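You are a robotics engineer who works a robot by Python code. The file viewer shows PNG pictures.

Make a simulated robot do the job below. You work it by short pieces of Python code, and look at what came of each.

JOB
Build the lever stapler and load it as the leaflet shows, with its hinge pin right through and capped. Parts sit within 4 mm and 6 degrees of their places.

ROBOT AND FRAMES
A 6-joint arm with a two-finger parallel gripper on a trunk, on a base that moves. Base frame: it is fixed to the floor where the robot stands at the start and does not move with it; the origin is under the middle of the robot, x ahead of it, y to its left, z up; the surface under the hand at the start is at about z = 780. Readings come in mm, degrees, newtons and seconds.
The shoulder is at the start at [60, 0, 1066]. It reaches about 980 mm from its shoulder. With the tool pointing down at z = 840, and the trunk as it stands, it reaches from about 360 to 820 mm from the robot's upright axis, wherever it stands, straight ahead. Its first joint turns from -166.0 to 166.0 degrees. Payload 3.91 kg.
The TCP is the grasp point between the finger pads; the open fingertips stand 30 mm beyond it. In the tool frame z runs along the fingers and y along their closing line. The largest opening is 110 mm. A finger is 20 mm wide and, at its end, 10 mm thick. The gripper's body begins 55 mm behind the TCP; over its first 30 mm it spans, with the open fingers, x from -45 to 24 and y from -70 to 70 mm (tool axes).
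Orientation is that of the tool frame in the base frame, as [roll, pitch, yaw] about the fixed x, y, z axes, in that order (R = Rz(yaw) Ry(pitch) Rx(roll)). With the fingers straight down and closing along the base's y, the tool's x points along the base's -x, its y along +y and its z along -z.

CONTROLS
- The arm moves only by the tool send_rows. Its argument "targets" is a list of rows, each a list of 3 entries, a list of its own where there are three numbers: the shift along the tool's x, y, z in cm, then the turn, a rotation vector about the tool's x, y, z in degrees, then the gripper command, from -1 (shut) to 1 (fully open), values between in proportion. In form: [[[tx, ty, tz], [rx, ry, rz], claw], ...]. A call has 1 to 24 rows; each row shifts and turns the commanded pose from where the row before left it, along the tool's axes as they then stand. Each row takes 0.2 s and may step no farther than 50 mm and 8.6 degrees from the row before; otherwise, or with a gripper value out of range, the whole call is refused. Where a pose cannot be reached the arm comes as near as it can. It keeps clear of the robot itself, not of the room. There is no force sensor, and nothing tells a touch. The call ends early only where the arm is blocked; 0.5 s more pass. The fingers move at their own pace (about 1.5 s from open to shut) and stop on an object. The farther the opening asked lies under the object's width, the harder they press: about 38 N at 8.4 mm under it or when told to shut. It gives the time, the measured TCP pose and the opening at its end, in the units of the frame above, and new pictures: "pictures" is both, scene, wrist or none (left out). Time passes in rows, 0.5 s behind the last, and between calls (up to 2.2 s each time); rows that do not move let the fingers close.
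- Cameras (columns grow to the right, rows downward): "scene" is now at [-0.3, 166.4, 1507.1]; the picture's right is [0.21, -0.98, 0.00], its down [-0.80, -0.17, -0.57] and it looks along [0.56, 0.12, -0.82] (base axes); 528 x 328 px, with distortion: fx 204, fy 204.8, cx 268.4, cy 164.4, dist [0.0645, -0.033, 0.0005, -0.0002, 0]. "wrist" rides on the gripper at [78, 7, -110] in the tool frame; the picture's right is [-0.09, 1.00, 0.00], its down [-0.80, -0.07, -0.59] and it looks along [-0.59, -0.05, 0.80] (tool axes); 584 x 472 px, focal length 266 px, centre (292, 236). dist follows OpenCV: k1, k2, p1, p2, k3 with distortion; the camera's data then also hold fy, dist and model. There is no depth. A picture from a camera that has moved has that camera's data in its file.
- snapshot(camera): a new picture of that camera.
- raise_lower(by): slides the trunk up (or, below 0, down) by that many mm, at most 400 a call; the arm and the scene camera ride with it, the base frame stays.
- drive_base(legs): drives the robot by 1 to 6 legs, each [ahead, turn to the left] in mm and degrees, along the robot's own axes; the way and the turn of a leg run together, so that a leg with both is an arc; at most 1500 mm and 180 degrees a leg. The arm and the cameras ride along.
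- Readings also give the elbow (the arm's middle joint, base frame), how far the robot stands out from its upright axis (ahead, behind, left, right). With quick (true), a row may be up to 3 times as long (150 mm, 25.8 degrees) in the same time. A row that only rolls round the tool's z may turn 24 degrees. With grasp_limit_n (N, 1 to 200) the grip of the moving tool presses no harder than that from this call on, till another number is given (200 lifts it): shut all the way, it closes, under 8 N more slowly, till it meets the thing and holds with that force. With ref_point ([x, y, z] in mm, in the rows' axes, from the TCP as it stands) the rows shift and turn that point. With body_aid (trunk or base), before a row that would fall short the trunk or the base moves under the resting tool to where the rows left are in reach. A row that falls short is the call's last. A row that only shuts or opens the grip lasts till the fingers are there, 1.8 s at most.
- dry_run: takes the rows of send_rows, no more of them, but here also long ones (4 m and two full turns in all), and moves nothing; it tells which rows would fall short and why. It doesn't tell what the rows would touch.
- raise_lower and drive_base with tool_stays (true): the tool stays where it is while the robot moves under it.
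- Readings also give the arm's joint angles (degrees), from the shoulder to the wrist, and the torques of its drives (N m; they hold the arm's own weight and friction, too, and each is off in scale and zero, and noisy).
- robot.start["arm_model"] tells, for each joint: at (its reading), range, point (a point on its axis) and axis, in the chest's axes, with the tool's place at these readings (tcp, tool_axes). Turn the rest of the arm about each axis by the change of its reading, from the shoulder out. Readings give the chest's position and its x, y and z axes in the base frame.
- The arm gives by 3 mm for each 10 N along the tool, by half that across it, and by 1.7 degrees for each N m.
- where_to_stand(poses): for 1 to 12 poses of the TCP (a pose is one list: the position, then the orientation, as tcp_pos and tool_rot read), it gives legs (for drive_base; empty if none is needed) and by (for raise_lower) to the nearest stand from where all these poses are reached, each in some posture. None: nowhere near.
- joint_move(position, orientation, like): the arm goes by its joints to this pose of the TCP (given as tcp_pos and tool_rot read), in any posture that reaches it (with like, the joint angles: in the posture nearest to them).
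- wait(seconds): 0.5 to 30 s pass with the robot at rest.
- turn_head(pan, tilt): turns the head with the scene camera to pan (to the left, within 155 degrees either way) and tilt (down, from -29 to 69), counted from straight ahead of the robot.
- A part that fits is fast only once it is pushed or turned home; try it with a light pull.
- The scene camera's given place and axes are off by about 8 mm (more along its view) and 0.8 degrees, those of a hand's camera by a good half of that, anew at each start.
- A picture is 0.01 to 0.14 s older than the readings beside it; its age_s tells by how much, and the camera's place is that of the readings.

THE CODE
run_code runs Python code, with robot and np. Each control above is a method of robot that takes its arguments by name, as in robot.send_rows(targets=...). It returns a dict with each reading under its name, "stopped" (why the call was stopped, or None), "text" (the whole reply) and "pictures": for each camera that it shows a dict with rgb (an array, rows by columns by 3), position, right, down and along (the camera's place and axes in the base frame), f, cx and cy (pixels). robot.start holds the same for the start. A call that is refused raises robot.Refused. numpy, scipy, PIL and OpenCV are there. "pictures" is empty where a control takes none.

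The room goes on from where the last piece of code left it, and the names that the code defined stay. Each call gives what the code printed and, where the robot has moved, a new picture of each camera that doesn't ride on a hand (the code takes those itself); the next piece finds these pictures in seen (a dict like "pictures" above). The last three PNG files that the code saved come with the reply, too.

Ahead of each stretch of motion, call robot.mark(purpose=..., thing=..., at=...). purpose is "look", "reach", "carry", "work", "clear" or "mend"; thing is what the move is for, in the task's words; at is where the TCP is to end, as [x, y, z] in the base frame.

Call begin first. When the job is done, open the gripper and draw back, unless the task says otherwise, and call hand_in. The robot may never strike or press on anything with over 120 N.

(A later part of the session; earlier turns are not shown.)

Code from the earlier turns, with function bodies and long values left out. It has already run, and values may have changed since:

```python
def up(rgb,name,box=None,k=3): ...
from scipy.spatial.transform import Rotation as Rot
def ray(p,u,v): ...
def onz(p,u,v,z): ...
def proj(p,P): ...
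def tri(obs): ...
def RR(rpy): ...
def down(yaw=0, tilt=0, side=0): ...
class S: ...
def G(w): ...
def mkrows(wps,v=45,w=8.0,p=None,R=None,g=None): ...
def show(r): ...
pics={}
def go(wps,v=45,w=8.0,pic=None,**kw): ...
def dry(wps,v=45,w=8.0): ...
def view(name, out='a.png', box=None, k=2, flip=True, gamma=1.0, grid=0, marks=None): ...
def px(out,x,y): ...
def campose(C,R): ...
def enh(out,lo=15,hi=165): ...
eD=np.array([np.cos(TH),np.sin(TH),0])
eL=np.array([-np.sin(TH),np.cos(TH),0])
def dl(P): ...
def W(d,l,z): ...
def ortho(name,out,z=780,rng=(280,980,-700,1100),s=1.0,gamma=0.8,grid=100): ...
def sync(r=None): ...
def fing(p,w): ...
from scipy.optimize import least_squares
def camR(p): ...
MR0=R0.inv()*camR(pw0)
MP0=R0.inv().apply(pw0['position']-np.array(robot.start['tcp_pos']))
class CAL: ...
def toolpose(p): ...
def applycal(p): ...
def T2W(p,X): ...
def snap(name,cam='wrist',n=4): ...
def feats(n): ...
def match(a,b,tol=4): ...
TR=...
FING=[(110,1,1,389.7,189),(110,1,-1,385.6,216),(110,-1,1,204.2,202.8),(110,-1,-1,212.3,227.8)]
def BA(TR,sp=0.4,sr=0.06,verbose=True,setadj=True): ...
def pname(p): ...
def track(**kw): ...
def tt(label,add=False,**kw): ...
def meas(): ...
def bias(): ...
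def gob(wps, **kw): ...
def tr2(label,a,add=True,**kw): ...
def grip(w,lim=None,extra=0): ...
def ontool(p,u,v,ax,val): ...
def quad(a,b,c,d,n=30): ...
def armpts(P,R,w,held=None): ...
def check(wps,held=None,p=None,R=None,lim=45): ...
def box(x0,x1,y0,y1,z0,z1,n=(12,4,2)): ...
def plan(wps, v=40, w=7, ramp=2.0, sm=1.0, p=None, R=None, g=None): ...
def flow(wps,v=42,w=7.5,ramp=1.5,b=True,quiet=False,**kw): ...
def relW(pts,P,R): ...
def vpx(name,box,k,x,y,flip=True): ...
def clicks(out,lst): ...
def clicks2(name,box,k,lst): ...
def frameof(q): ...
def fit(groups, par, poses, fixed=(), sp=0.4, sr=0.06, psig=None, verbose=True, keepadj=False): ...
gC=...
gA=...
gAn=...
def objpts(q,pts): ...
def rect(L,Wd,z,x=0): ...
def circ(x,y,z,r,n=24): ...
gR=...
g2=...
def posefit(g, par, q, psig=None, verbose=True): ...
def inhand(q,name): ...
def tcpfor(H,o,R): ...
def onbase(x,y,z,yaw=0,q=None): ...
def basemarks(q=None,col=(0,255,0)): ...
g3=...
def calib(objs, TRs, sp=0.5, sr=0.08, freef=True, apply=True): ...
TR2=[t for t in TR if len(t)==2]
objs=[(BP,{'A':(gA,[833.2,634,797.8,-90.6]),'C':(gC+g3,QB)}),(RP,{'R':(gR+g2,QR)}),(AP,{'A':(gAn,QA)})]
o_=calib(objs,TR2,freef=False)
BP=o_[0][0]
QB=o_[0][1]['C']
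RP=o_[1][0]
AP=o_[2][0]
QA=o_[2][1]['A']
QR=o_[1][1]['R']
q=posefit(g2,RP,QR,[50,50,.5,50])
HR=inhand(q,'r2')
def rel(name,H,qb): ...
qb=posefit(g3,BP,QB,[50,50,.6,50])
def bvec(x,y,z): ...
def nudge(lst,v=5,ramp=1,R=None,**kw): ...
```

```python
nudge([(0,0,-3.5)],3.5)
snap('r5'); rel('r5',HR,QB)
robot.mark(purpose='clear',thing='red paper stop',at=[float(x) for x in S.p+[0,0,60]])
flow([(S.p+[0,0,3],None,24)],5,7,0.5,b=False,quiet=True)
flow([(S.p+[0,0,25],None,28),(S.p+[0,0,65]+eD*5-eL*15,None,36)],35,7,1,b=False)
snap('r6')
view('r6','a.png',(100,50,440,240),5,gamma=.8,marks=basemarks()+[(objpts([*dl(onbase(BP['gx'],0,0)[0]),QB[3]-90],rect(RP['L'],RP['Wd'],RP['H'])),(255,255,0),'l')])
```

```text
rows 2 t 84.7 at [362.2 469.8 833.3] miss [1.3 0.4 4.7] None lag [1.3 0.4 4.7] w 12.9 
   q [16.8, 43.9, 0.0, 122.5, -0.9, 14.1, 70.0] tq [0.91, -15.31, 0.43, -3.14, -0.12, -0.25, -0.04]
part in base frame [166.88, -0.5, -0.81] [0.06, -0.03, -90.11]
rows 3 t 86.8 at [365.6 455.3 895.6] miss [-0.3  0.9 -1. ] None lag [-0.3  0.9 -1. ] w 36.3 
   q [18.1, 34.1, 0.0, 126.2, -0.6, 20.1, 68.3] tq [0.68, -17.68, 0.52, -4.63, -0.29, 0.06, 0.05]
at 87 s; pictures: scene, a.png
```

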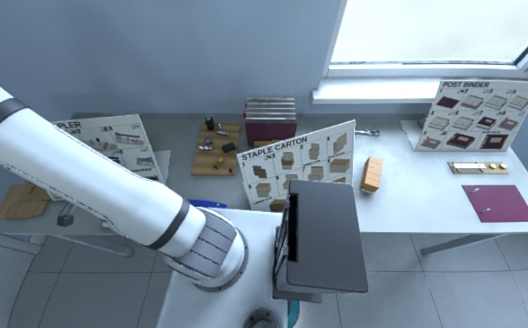

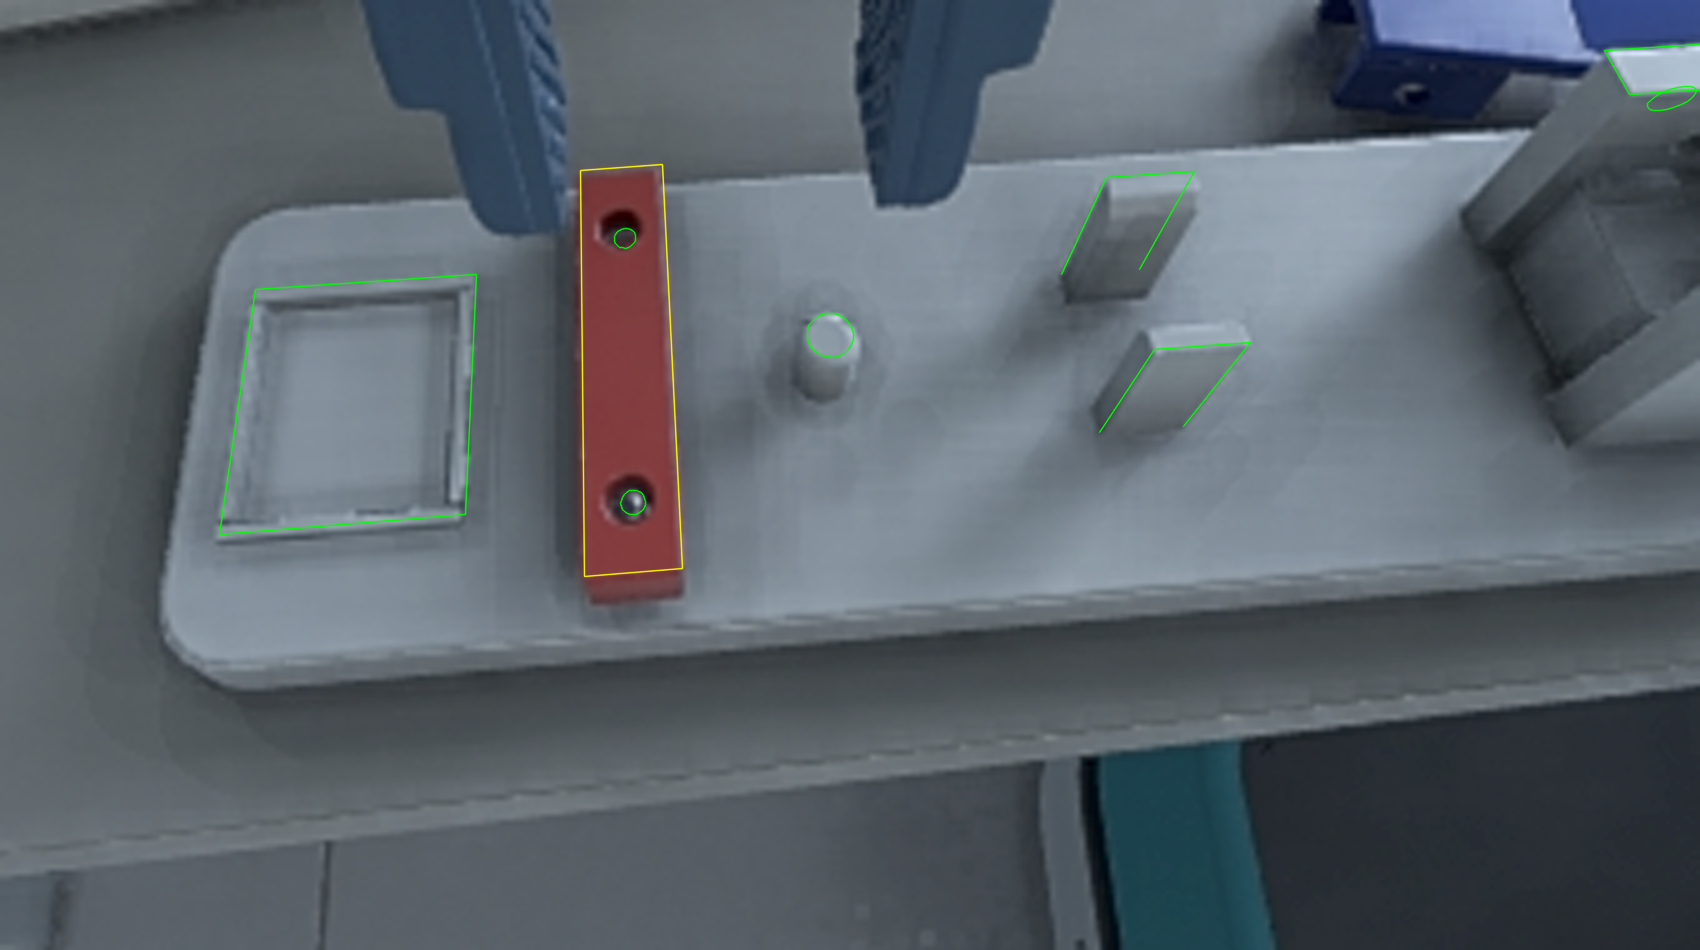

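```python
Ra=down(19+QA[3]); Pa=W(QA[0],QA[1],821.5)
wps=[(W(450,325,908),down(24),42),(W(640,235,900),down(40),46),(Pa+[0,0,32],Ra,46)]
check(wps)
robot.mark(purpose='reach',thing='anvil',at=[float(x) for x in Pa])
flow(wps,44,7.5,1.5,b=False)
snap('a1')
view('a1','a.png',(210,120,380,290),7,gamma=.7,marks=[(objpts(QA,rect(AP['L'],AP['Wd'],AP['H'])),(0,255,0))])
view('a1','b.png',(0,0,584,330),3,gamma=.7)
```

```text
clear: {('body', 'leaf1'): (36, np.float64(1.5))} L 353 546
rows 12 t 90.0 at [723.5 221.8 852.3] miss [ 0.5  3.1 -1.2] [ 0.  -0.1 -0.2] lag [ 0.5  3.1 -1.2] w 45.6 
   q [69.0, 49.1, 0.0, 101.1, -0.1, 29.9, -10.1] tq [0.69, -23.45, 0.47, -5.43, -0.21, -0.06, 0.04]
at 90 s; pictures: scene, a.png, b.png
```

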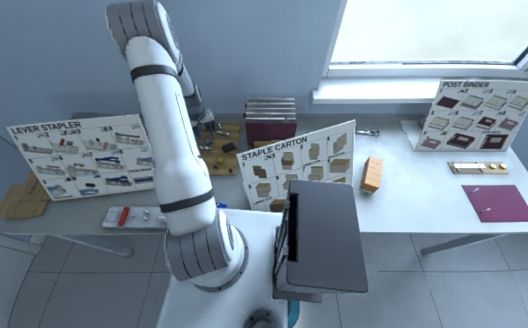

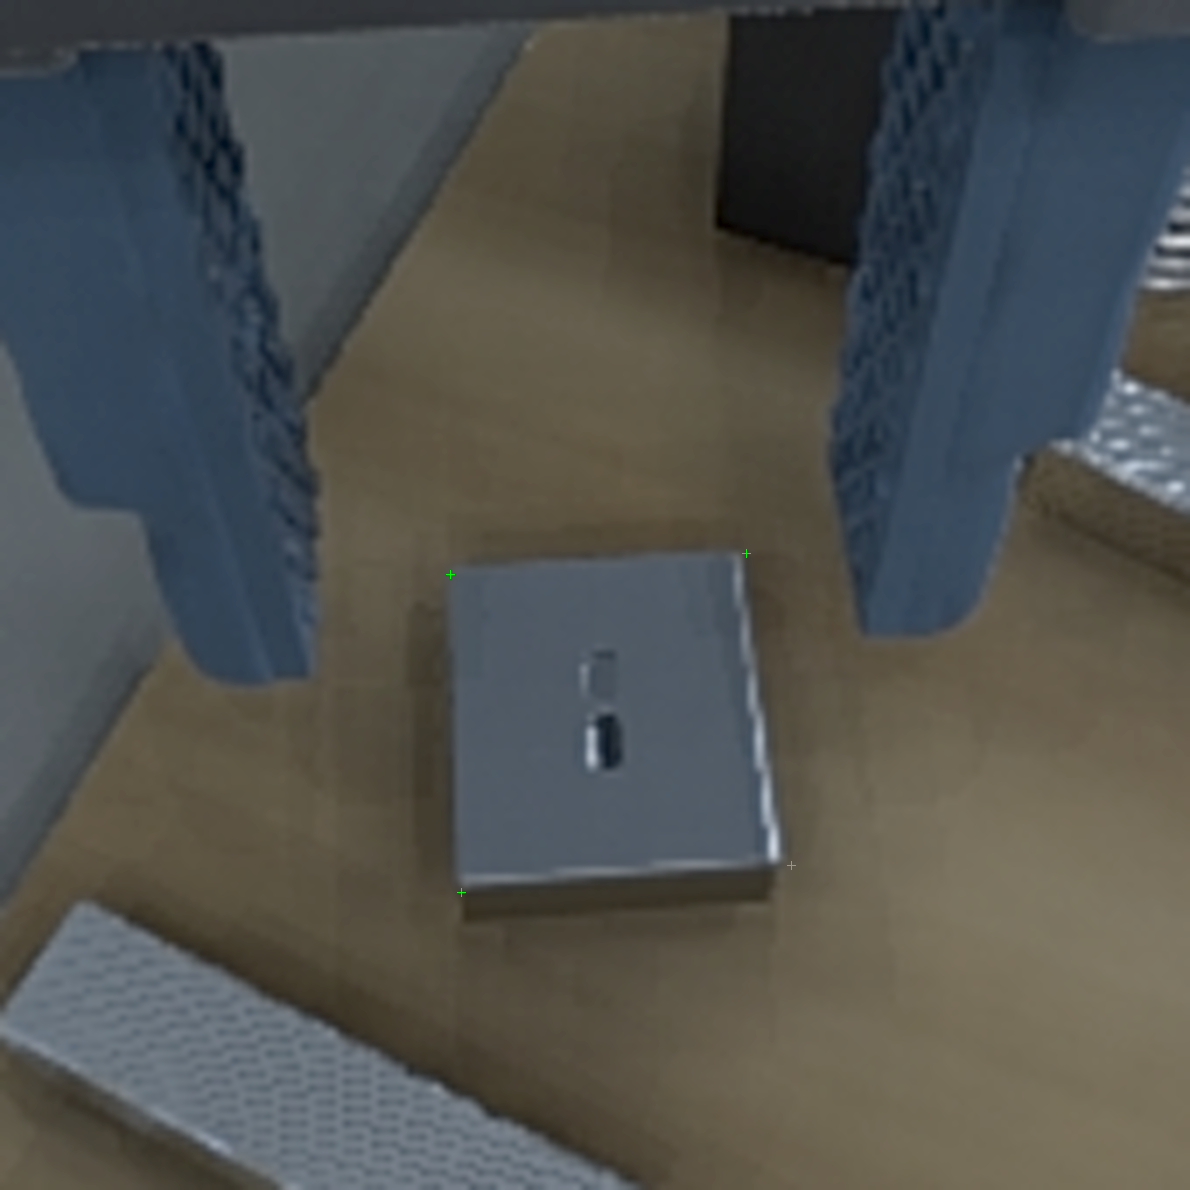

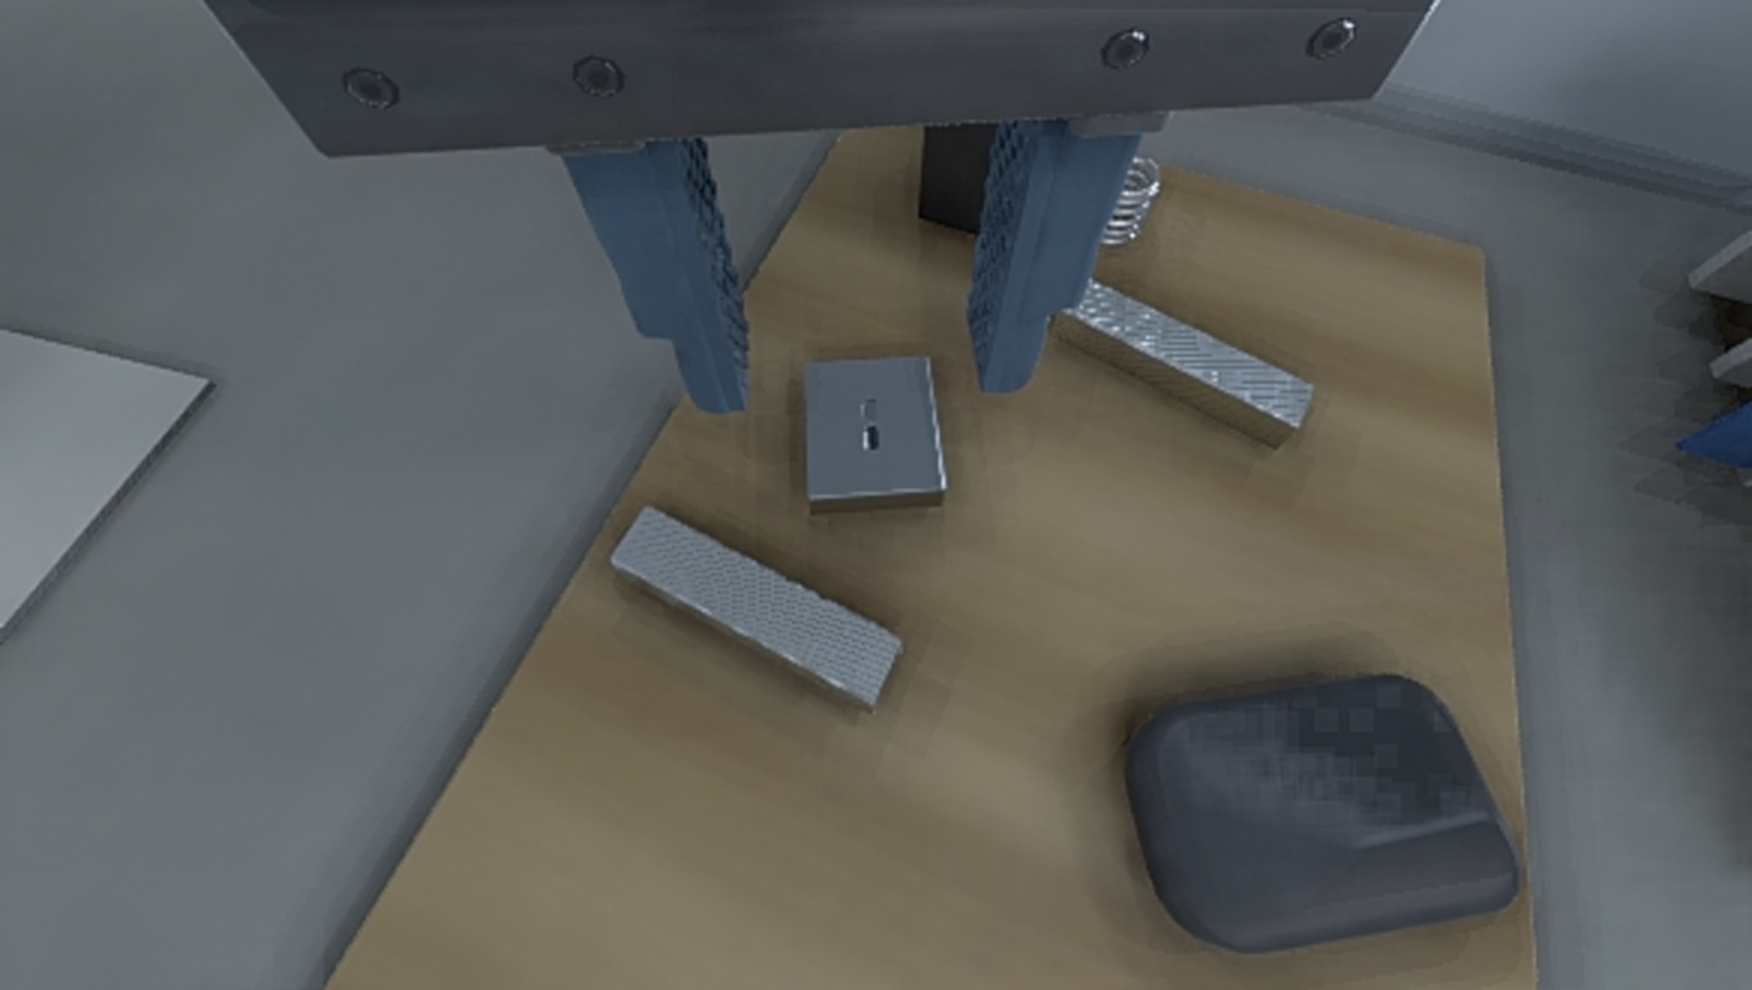

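```python
ga1=clicks('a.png',[('L,Wd,H',448,572),('L,-Wd,H',742,551),('-L,Wd,H',459,886),('-L,-Wd,H',781,862),('-L,Wd,0',464,923),('-L,-Wd,0',771,900)])
AP,Q=fit({'A':gAn+ga1},AP,{'A':QA},psig={'A':[50,50,.7,50]}); QA=Q['A']
Ra=down(19+QA[3]); Pa=W(QA[0],QA[1],QA[2]+3.8+29.4)
flow([(Pa+[0,0,12],Ra,43),(Pa,Ra,42,10)],20,7,1)
snap('a2')
view('a2','a.png',(210,140,380,290),7,gamma=.7)
```

```text
{'L': 16.98, 'Wd': 15.17, 'H': 9.16}
A [722.79, 219.17, 787.55, 25.63]
   a1 [-0.02, -0.02, 0.04] [-0.0, -0.0, 0.0]
   o1 [-0.15, 0.2, -0.06] [0.01, 0.02, 0.01]
   o3 [0.16, -0.17, 0.2] [-0.03, -0.05, 0.01]
rms 0.26 big []
rows 4 t 91.3 at [722.4 215.7 821.6] miss [-0.4 -3.5  0.8] [0.  0.1 0.1] lag [ 0.  -0.4 -0.4] w 42.6 
   q [69.5, 52.4, 0.0, 100.6, -0.1, 27.0, -10.6] tq [0.31, -22.9, 0.57, -5.27, -0.21, -0.11, 0.06]
at 91 s; pictures: scene, a.png
```

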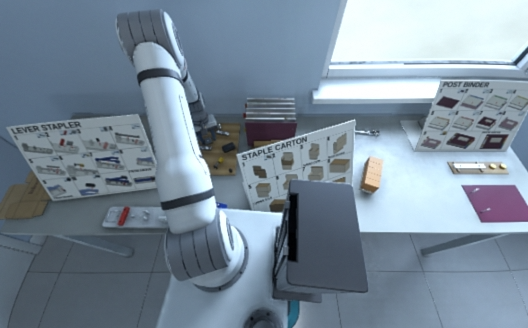

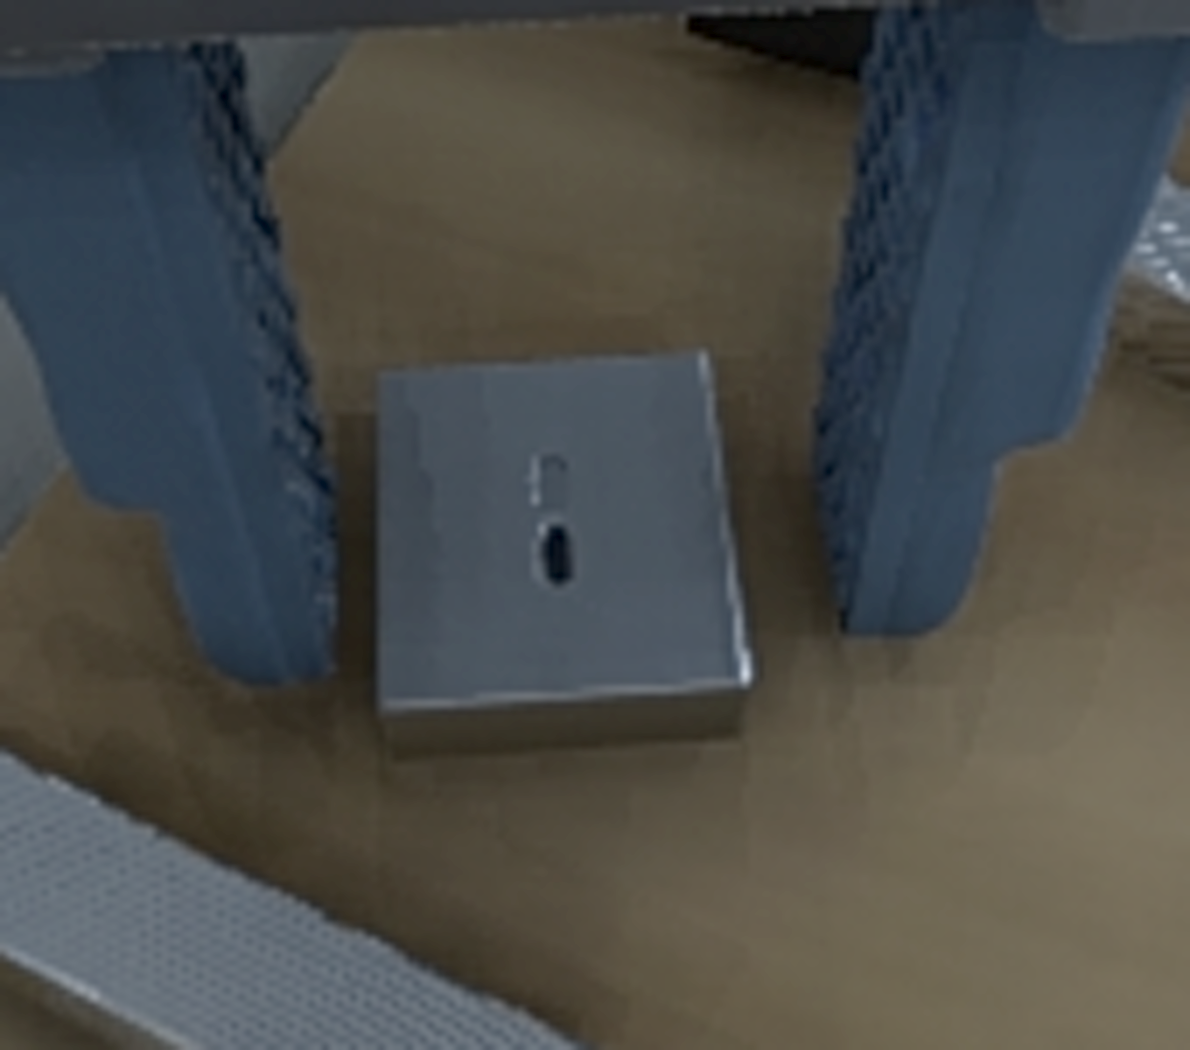

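```python
_flow=flow
def flow(wps,v=42,w=7.5,ramp=1.5,b=False,**kw): return _flow(wps,v,w,ramp,b=b,**kw)
flow([(Pa,Ra,36)],5,7,.5)
grip(0,lim=25)
snap('a3')
view('a3','a.png',(210,150,380,270),9,gamma=.7)
```

```text
rows 2 t 92.2 at [724.1 219.4 821.2] miss [1.3 0.3 0.4] [0.  0.  0.1] lag [1.3 0.3 0.4] w 35.8 
   q [69.2, 52.7, 0.0, 100.3, -0.1, 27.0, -10.3] tq [0.99, -23.89, 0.55, -5.22, -0.17, -0.13, -0.03]
t 93.0 tcp [613.6 441.3 821.7] rot [-179.9, -0.2, -135.1] w 29.4 stopped None
   err [ 1.5 -1.2  1. ] [-0.2  0.1  0.3] q [69.2, 52.7, 0.0, 100.3, -0.1, 27.0, -10.3] tq [0.79, -23.23, 0.45, -5.4, -0.17, 0.01, -0.03]
at 93 s; pictures: scene, a.png
```

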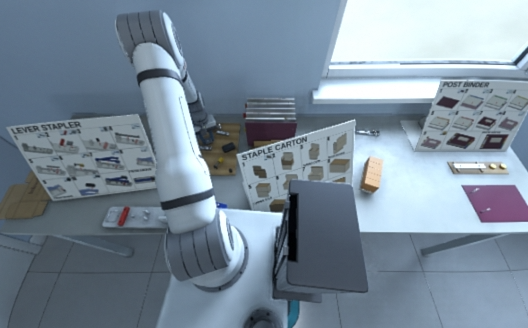

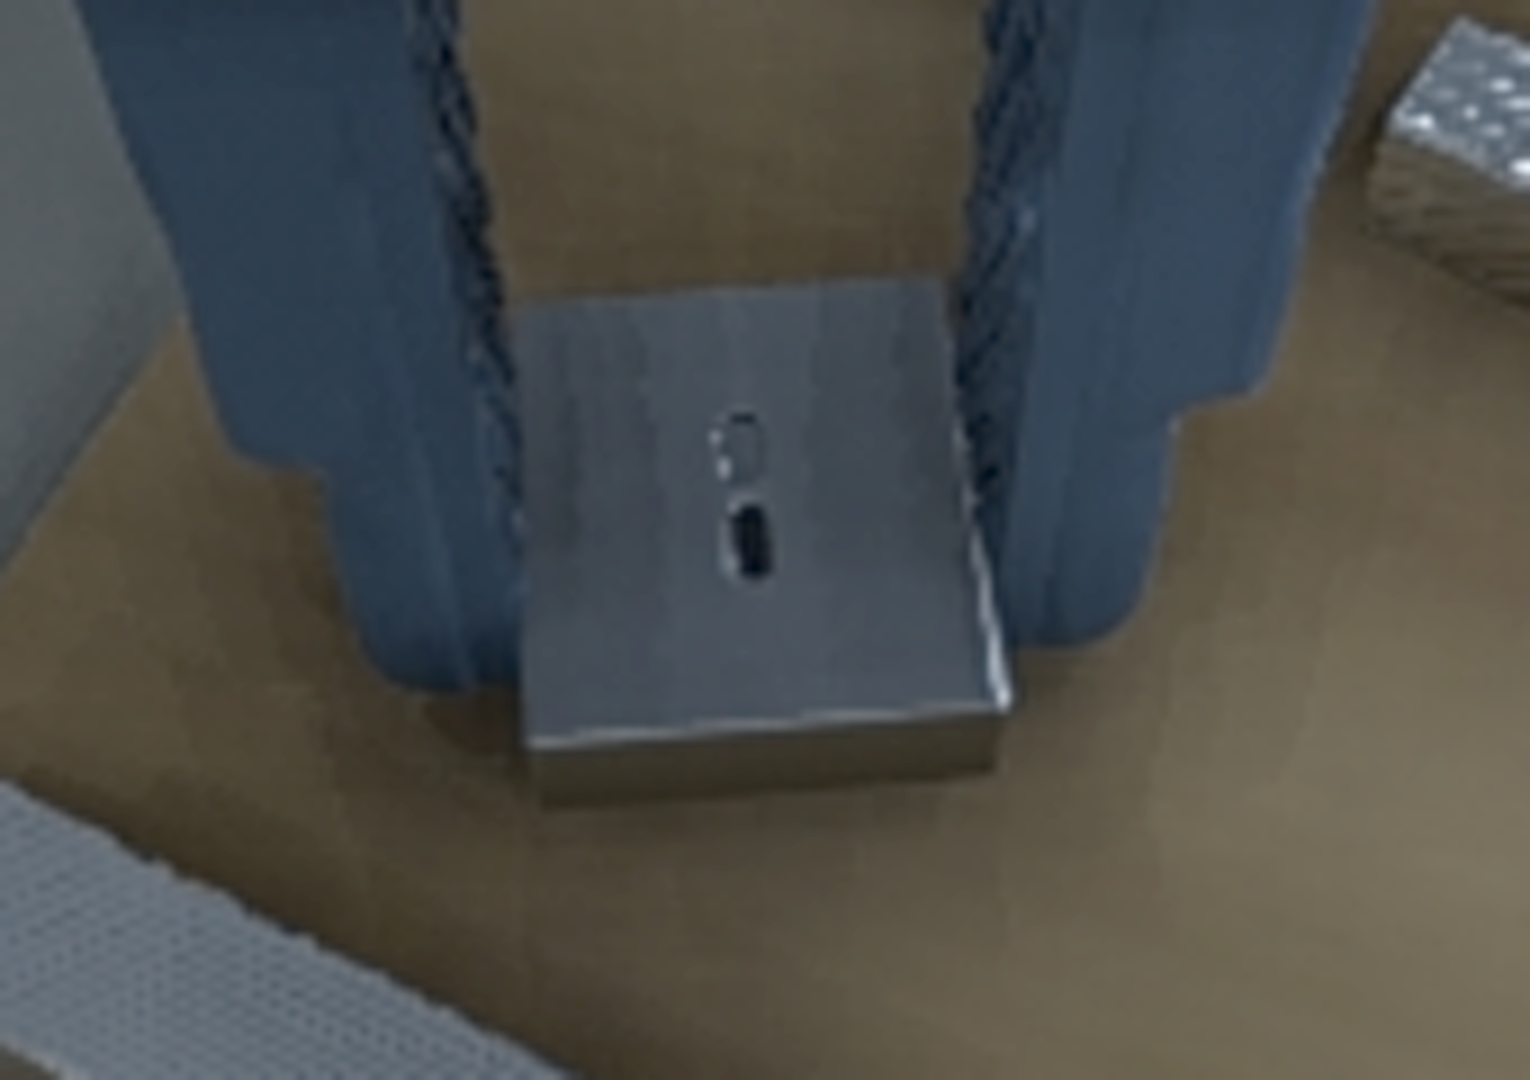

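```python
ga3=clicks('a.png',[('L,Wd,H',515,304),('L,-Wd,H',942,275),('-L,Wd,H',523,749),('-L,-Wd,H',1012,712),('-L,Wd,0',540,809),('-L,-Wd,0',996,772)])
AP['Wd']=15.05
q=posefit(ga3,AP,QA,[50,50,.5,50]); HA=inhand(q,'a3'); print(HA[0],HA[1].as_euler('xyz',degrees=True))
S.p=S.p+W(1.0,.3,0)
fxc=(BP['fx0']+BP['fx1'])/2
P,Rt=tcpfor(HA,*onbase(fxc,0,8,-90))
wps=[(S.p+[0,0,30],None),(W(600,228,895),down(38)),(W(425,335,905),down(24)),(P+[0,0,45]-eL*25,Rt),(P+[0,0,10],Rt,None,25),(P,Rt,None,7)]
check(wps)
robot.mark(purpose='carry',thing='anvil',at=[float(x) for x in P-[0,0,8]])
flow(wps,42,7.5,1.5)
snap('a4'); rel('a4',HA,QB); print(fxc)
def partmarks(q,P,col=(255,255,0)): return [(objpts(q,rect(P['L'],P['Wd'],P['H'])),col,'l')]
def bq(x,y,z,yaw=0,q=None): q=QB if q is None else q; return [*dl(onbase(x,y,z,q=q)[0]),q[3]+yaw]
view('a4','a.png',(110,130,380,270),6,gamma=.8,marks=basemarks()+partmarks(bq(BP['gx'],0,0,-90),RP)+[(np.array([o[1:3] for o in ga3]),(255,0,0))])
```

```text
pose [724.31, 219.38, 787.96, 26.06] rms 0.26 []
[-0.1 -0.1 33.2] [180.    0.  179.7]
clear: {} L 344 552
rows 18 t 97.0 at [365.  514.7 840. ] miss [0.6 1.6 0.2] [-0.2  0.   0.1] lag [0.6 1.6 0.2] w 29.3 
   q [15.1, 45.2, 0.0, 115.2, 0.3, 19.8, 70.8] tq [1.02, -20.61, 0.37, -4.78, -0.16, -0.13, -0.04]
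part in base frame [211.95, -0.56, 8.19] [-0.17, 0.03, -89.91]
210.46499999999997
at 97 s; pictures: scene, a.png
```

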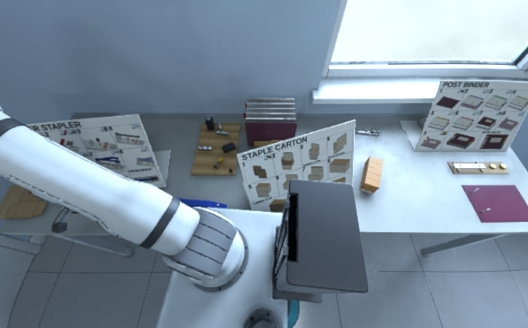

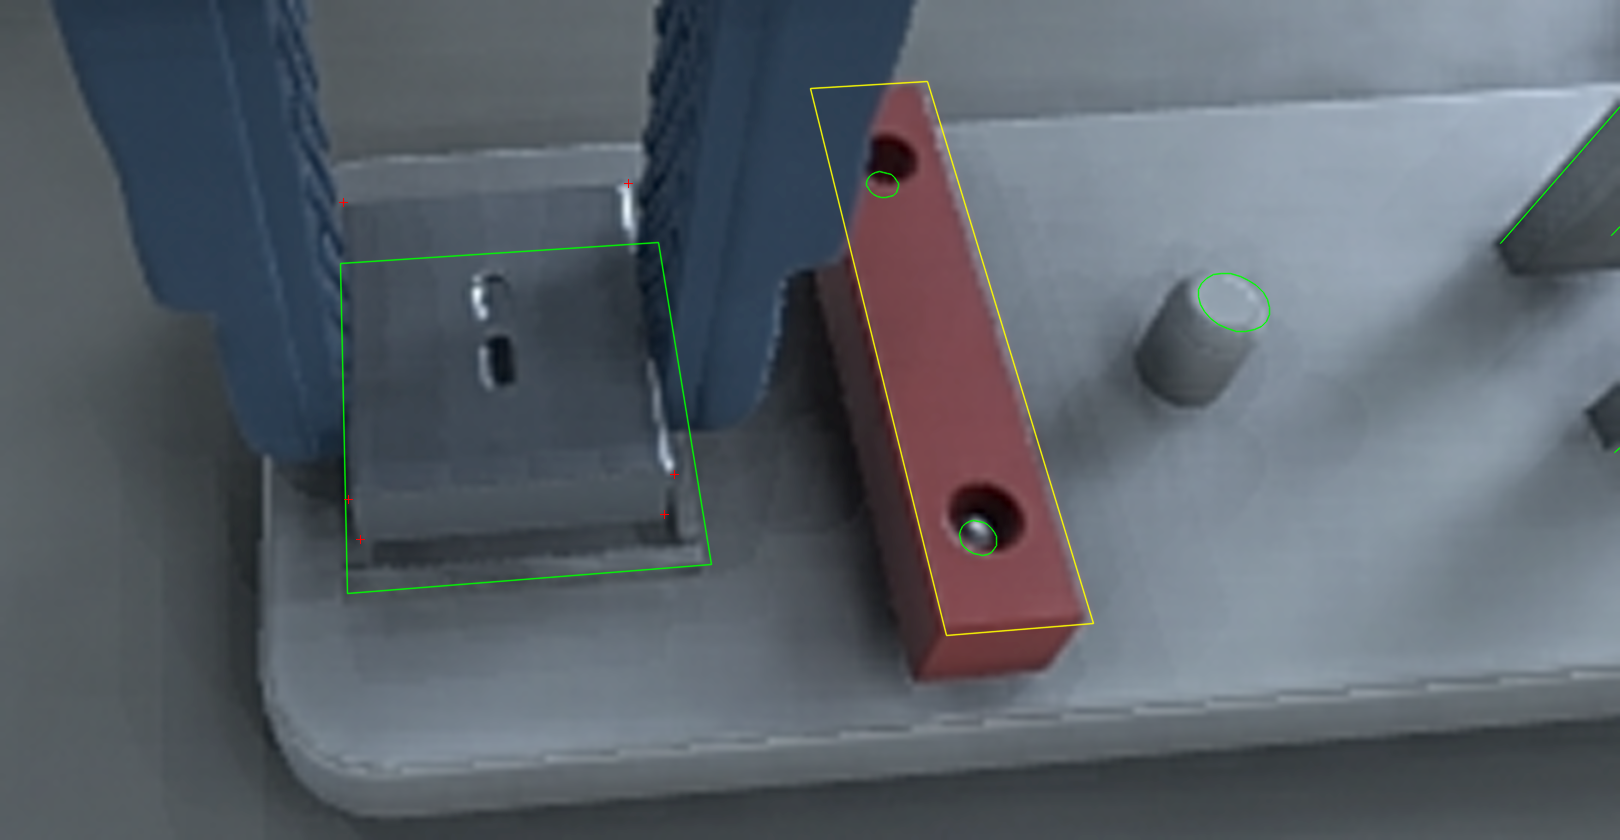

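```python
nudge([(-.5,.1,-4)],3)
snap('a5'); rel('a5',HA,QB)
view('a5','a.png',(200,130,350,250),10,gamma=.8,marks=basemarks()+partmarks(bq(BP['gx'],0,0,-90),RP)+[(np.array([o[1:3] for o in ga3]),(255,0,0))])
```

```text
rows 3 t 97.9 at [364.9 513.5 836.5] miss [0.6 0.8 0.7] None lag [0.6 0.8 0.7] w 29.3 
   q [15.2, 45.7, 0.0, 115.3, 0.3, 19.3, 70.7] tq [1.06, -21.17, 0.49, -4.34, -0.17, -0.08, -0.02]
part in base frame [210.75, -0.42, 4.72] [-0.11, 0.08, -89.9]
at 98 s; pictures: scene, a.png
```

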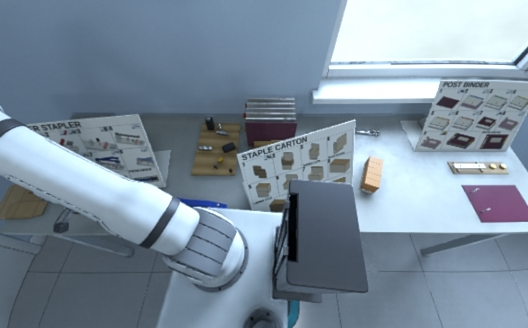

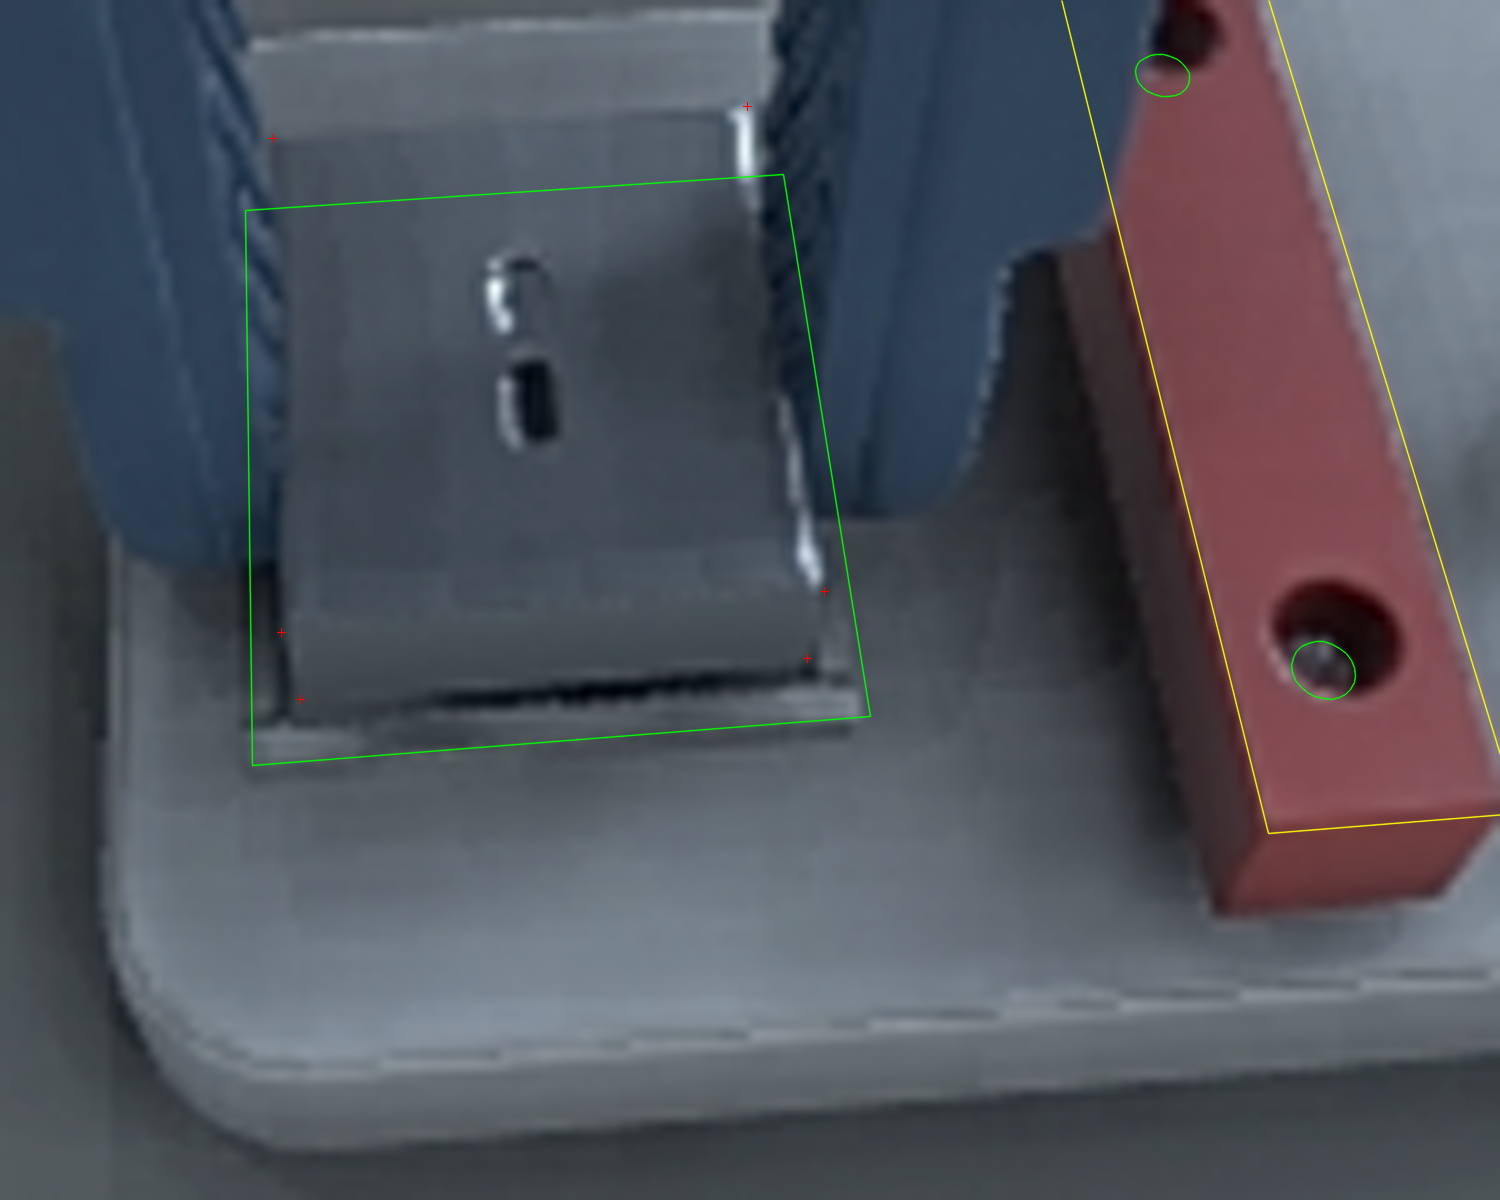

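```python
nudge([(0,.3,-2),(0,.3,-7.2)],3)
snap('a6'); rel('a6',HA,QB)
view('a6','a.png',(200,130,350,250),10,gamma=.8,marks=basemarks()+[(np.array([o[1:3] for o in ga3]),(255,0,0))])
```

```text
rows 4 t 99.1 at [364.5 514.2 831.1] miss [0.5 1.5 2.5] None lag [0.5 1.5 2.5] w 29.3 
   q [15.2, 46.4, 0.0, 115.1, 0.0, 18.5, 71.1] tq [-1.17, -18.96, 0.45, -3.44, -0.02, 0.41, -0.09]
part in base frame [211.59, -0.17, -0.66] [0.13, -0.17, -90.15]
at 99 s; pictures: scene, a.png
```

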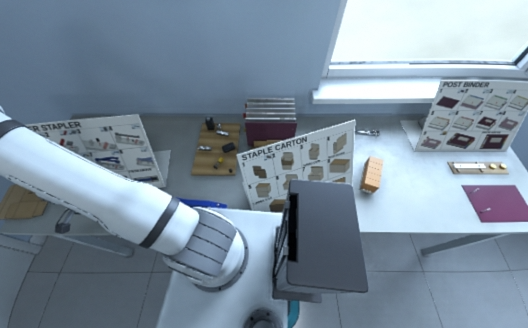

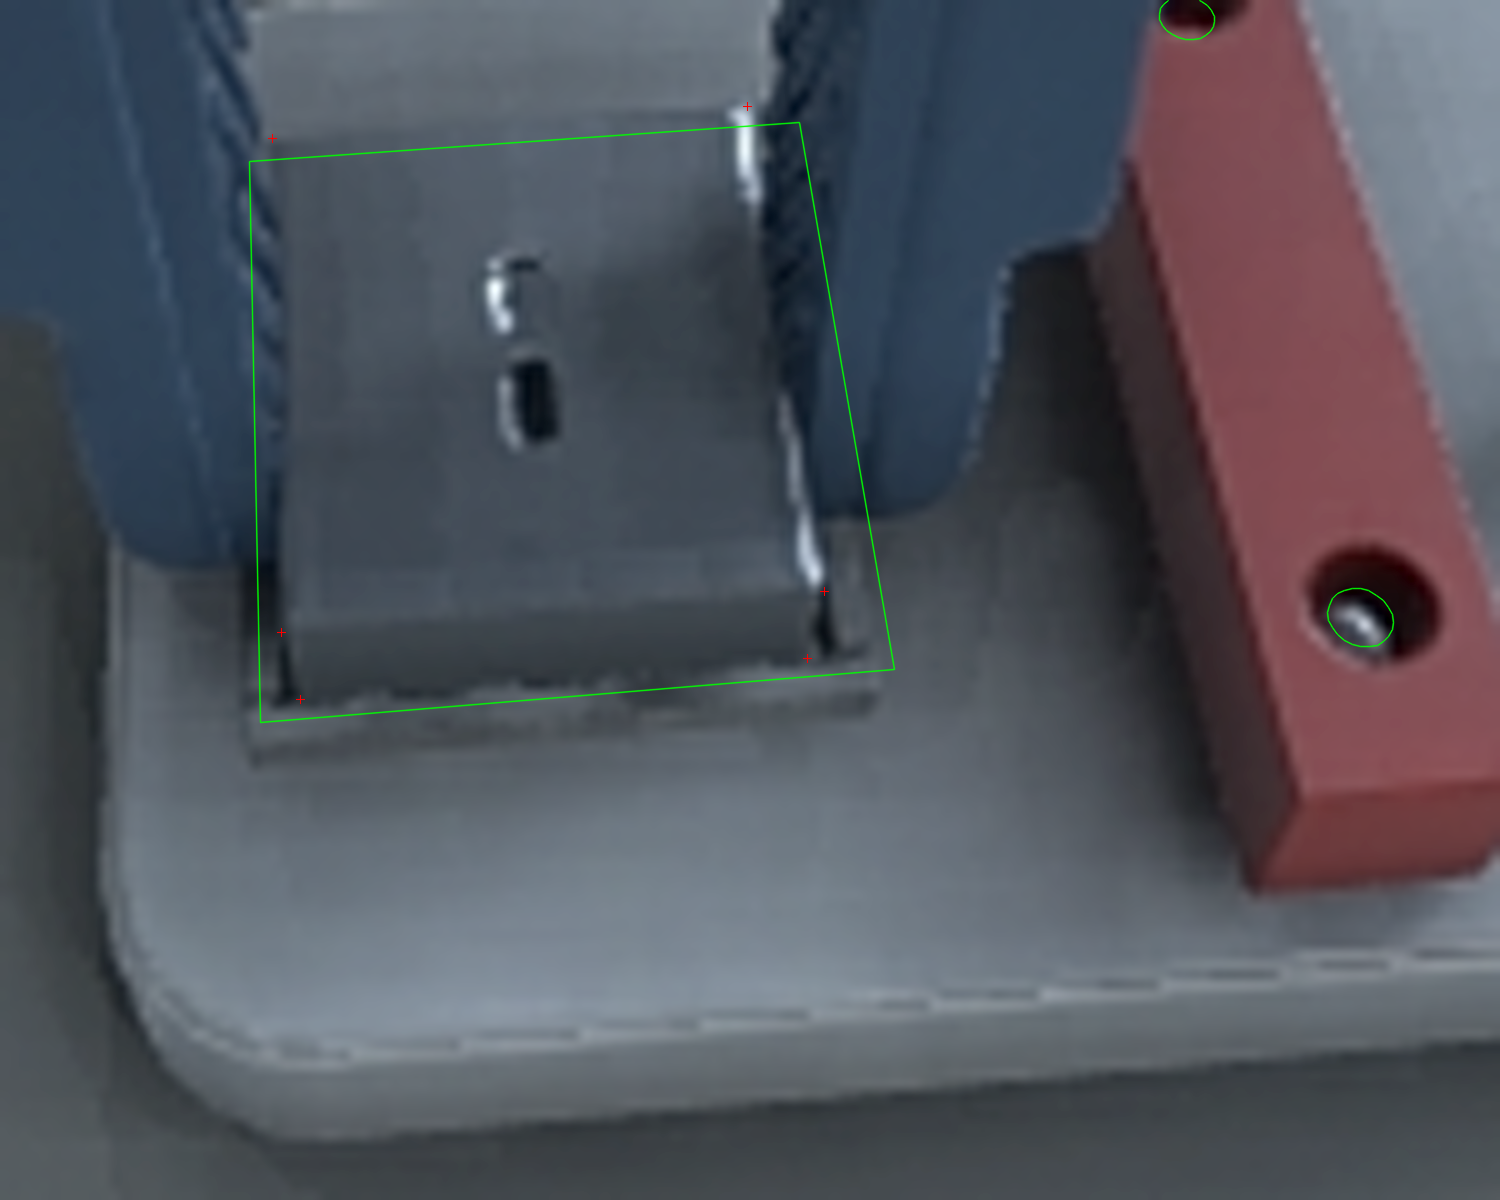

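```python
nudge([(0,-.3,-2)],3)
robot.mark(purpose='clear',thing='anvil',at=[float(x) for x in S.p+[0,0,60]])
flow([(S.p+[0,0,3],None,38)],5,7,0.5,quiet=True)
flow([(S.p+[0,0,25],None,38),(S.p+[0,0,65]+eD*5-eL*35,None,34)],35,7,1)
snap('a7')
view('a7','a.png',(170,100,440,240),6,gamma=.8,marks=basemarks()+partmarks(bq(fxc,0,0,-90),AP)+partmarks(bq(BP['gx'],0,0,-90),RP))
view('o1','b.png',(250,215,330,280),14,gamma=.7)
view('a1','c.png',(180,235,240,290),16,gamma=.7)
```

```text
rows 2 t 99.5 at [364.5 514.2 831.1] miss [0.2 1.6 4.6] None lag [0.2 1.6 4.6] w 29.3 
   q [15.2, 46.4, 0.0, 115.0, -0.1, 18.6, 71.3] tq [-0.6, -15.98, 0.39, -3.08, -0.04, 0.07, -0.1]
rows 4 t 101.9 at [369.3 479.7 897. ] miss [-0.   2.1  2.4] None lag [-0.   2.1  2.4] w 33.6 
   q [17.3, 35.4, 0.0, 122.6, 0.0, 21.7, 69.1] tq [0.66, -17.86, 0.38, -5.03, -0.28, 0.02, 0.04]
at 102 s; pictures: scene, a.png, b.png, c.png
```

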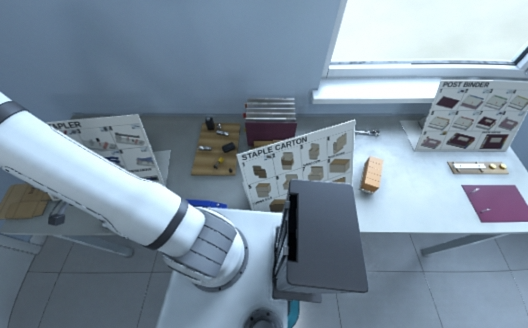

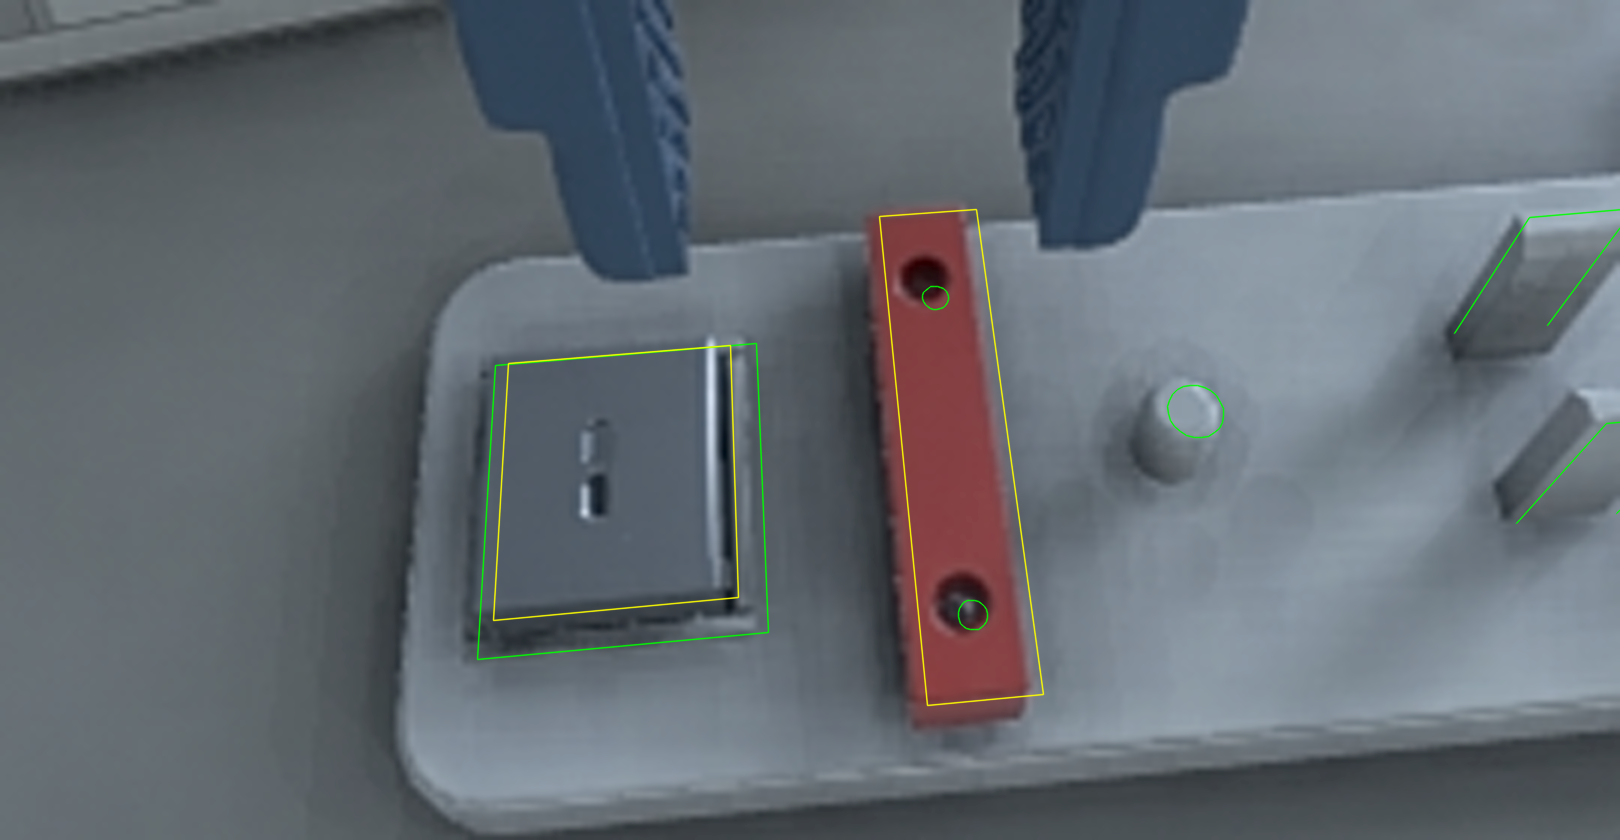

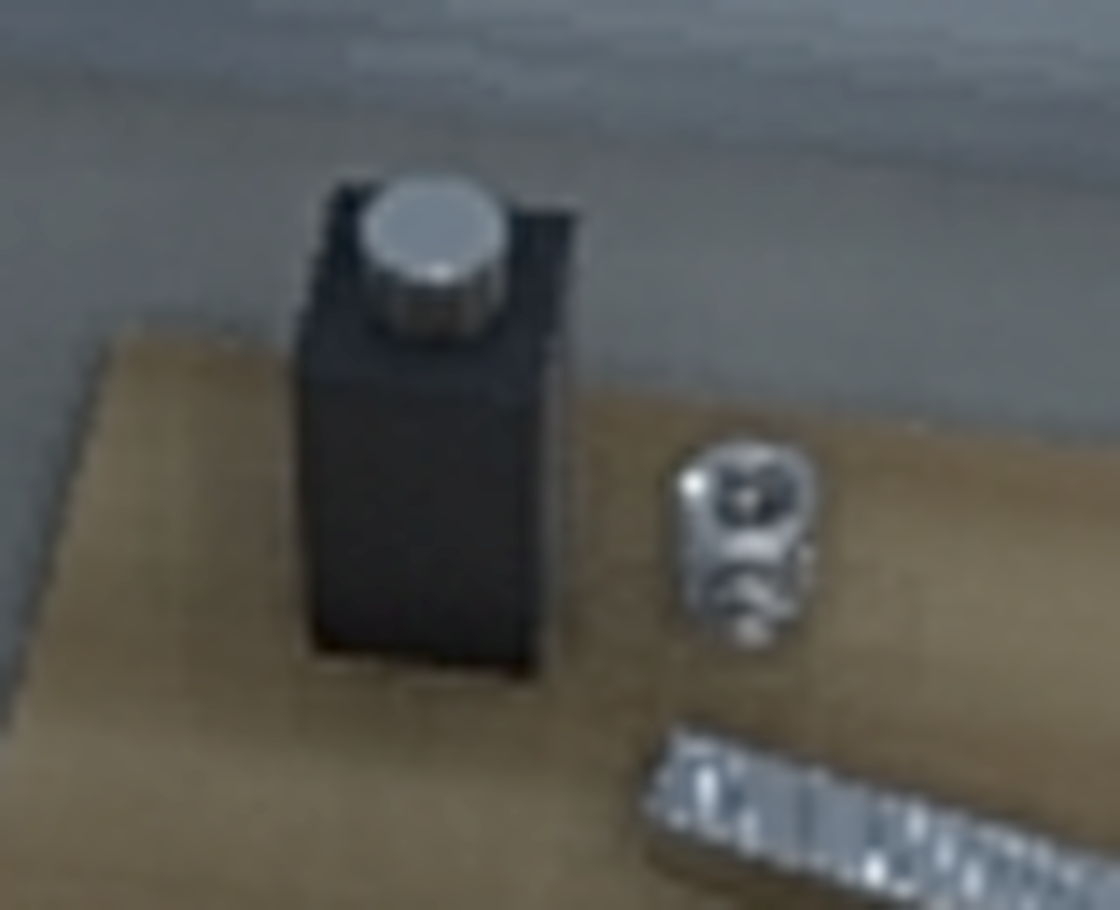

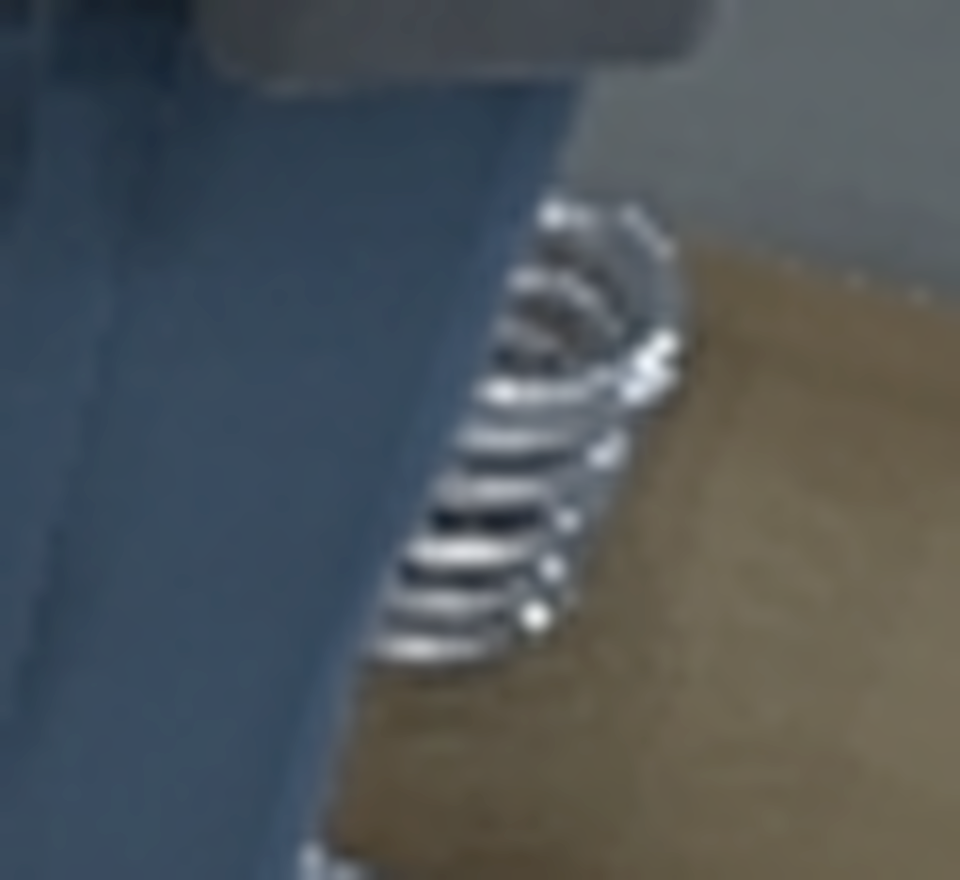

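```python
Xs=tt('spring top',b=(748,492),c=(585,300))
print('holder',[dl(onz(*px('b.png',*xy),788)) for xy in [(312,655),(540,680)]],[dl(onz(*px('b.png',*xy),z)) for z in (835,845) for xy in [(300,372),(548,398),(580,212)]],[dl(onz(*px('b.png',435,228),z)) for z in (850,860)])
Rs=down(109); Ps=np.r_[Xs[:2],788+5+29.4]
wps=[(W(450,330,910),down(45),34),(W(640,215,915),down(85),32),(Ps+[0,0,62]-eD*20,Rs,30),(Ps+[0,0,36],Rs,30,18)]
check(wps+[(Ps,Rs)]); dry(wps)
```

```text
spring top [802.6 177.9 817.9] [-0.6 -0.4  1.1  1. ]
holder [array([792.8, 231.3, 788. ]), array([793.2, 202.4, 788. ])] [array([799.8, 231.9, 835. ]), array([800.2, 202.8, 835. ]), array([829.5, 203. , 835. ]), array([791.7, 230. , 845. ]), array([792.1, 201.7, 845. ]), array([820.5, 202. , 845. ])] [array([811. , 217.6, 850. ]), array([802.2, 216. , 860. ])]
clear: {('cam', 'rack'): (18, np.float64(3.6)), ('body', 'wall'): (43, np.float64(4.0))} L 357 620
every row is in reach
at 102 s; pictures: scene
```

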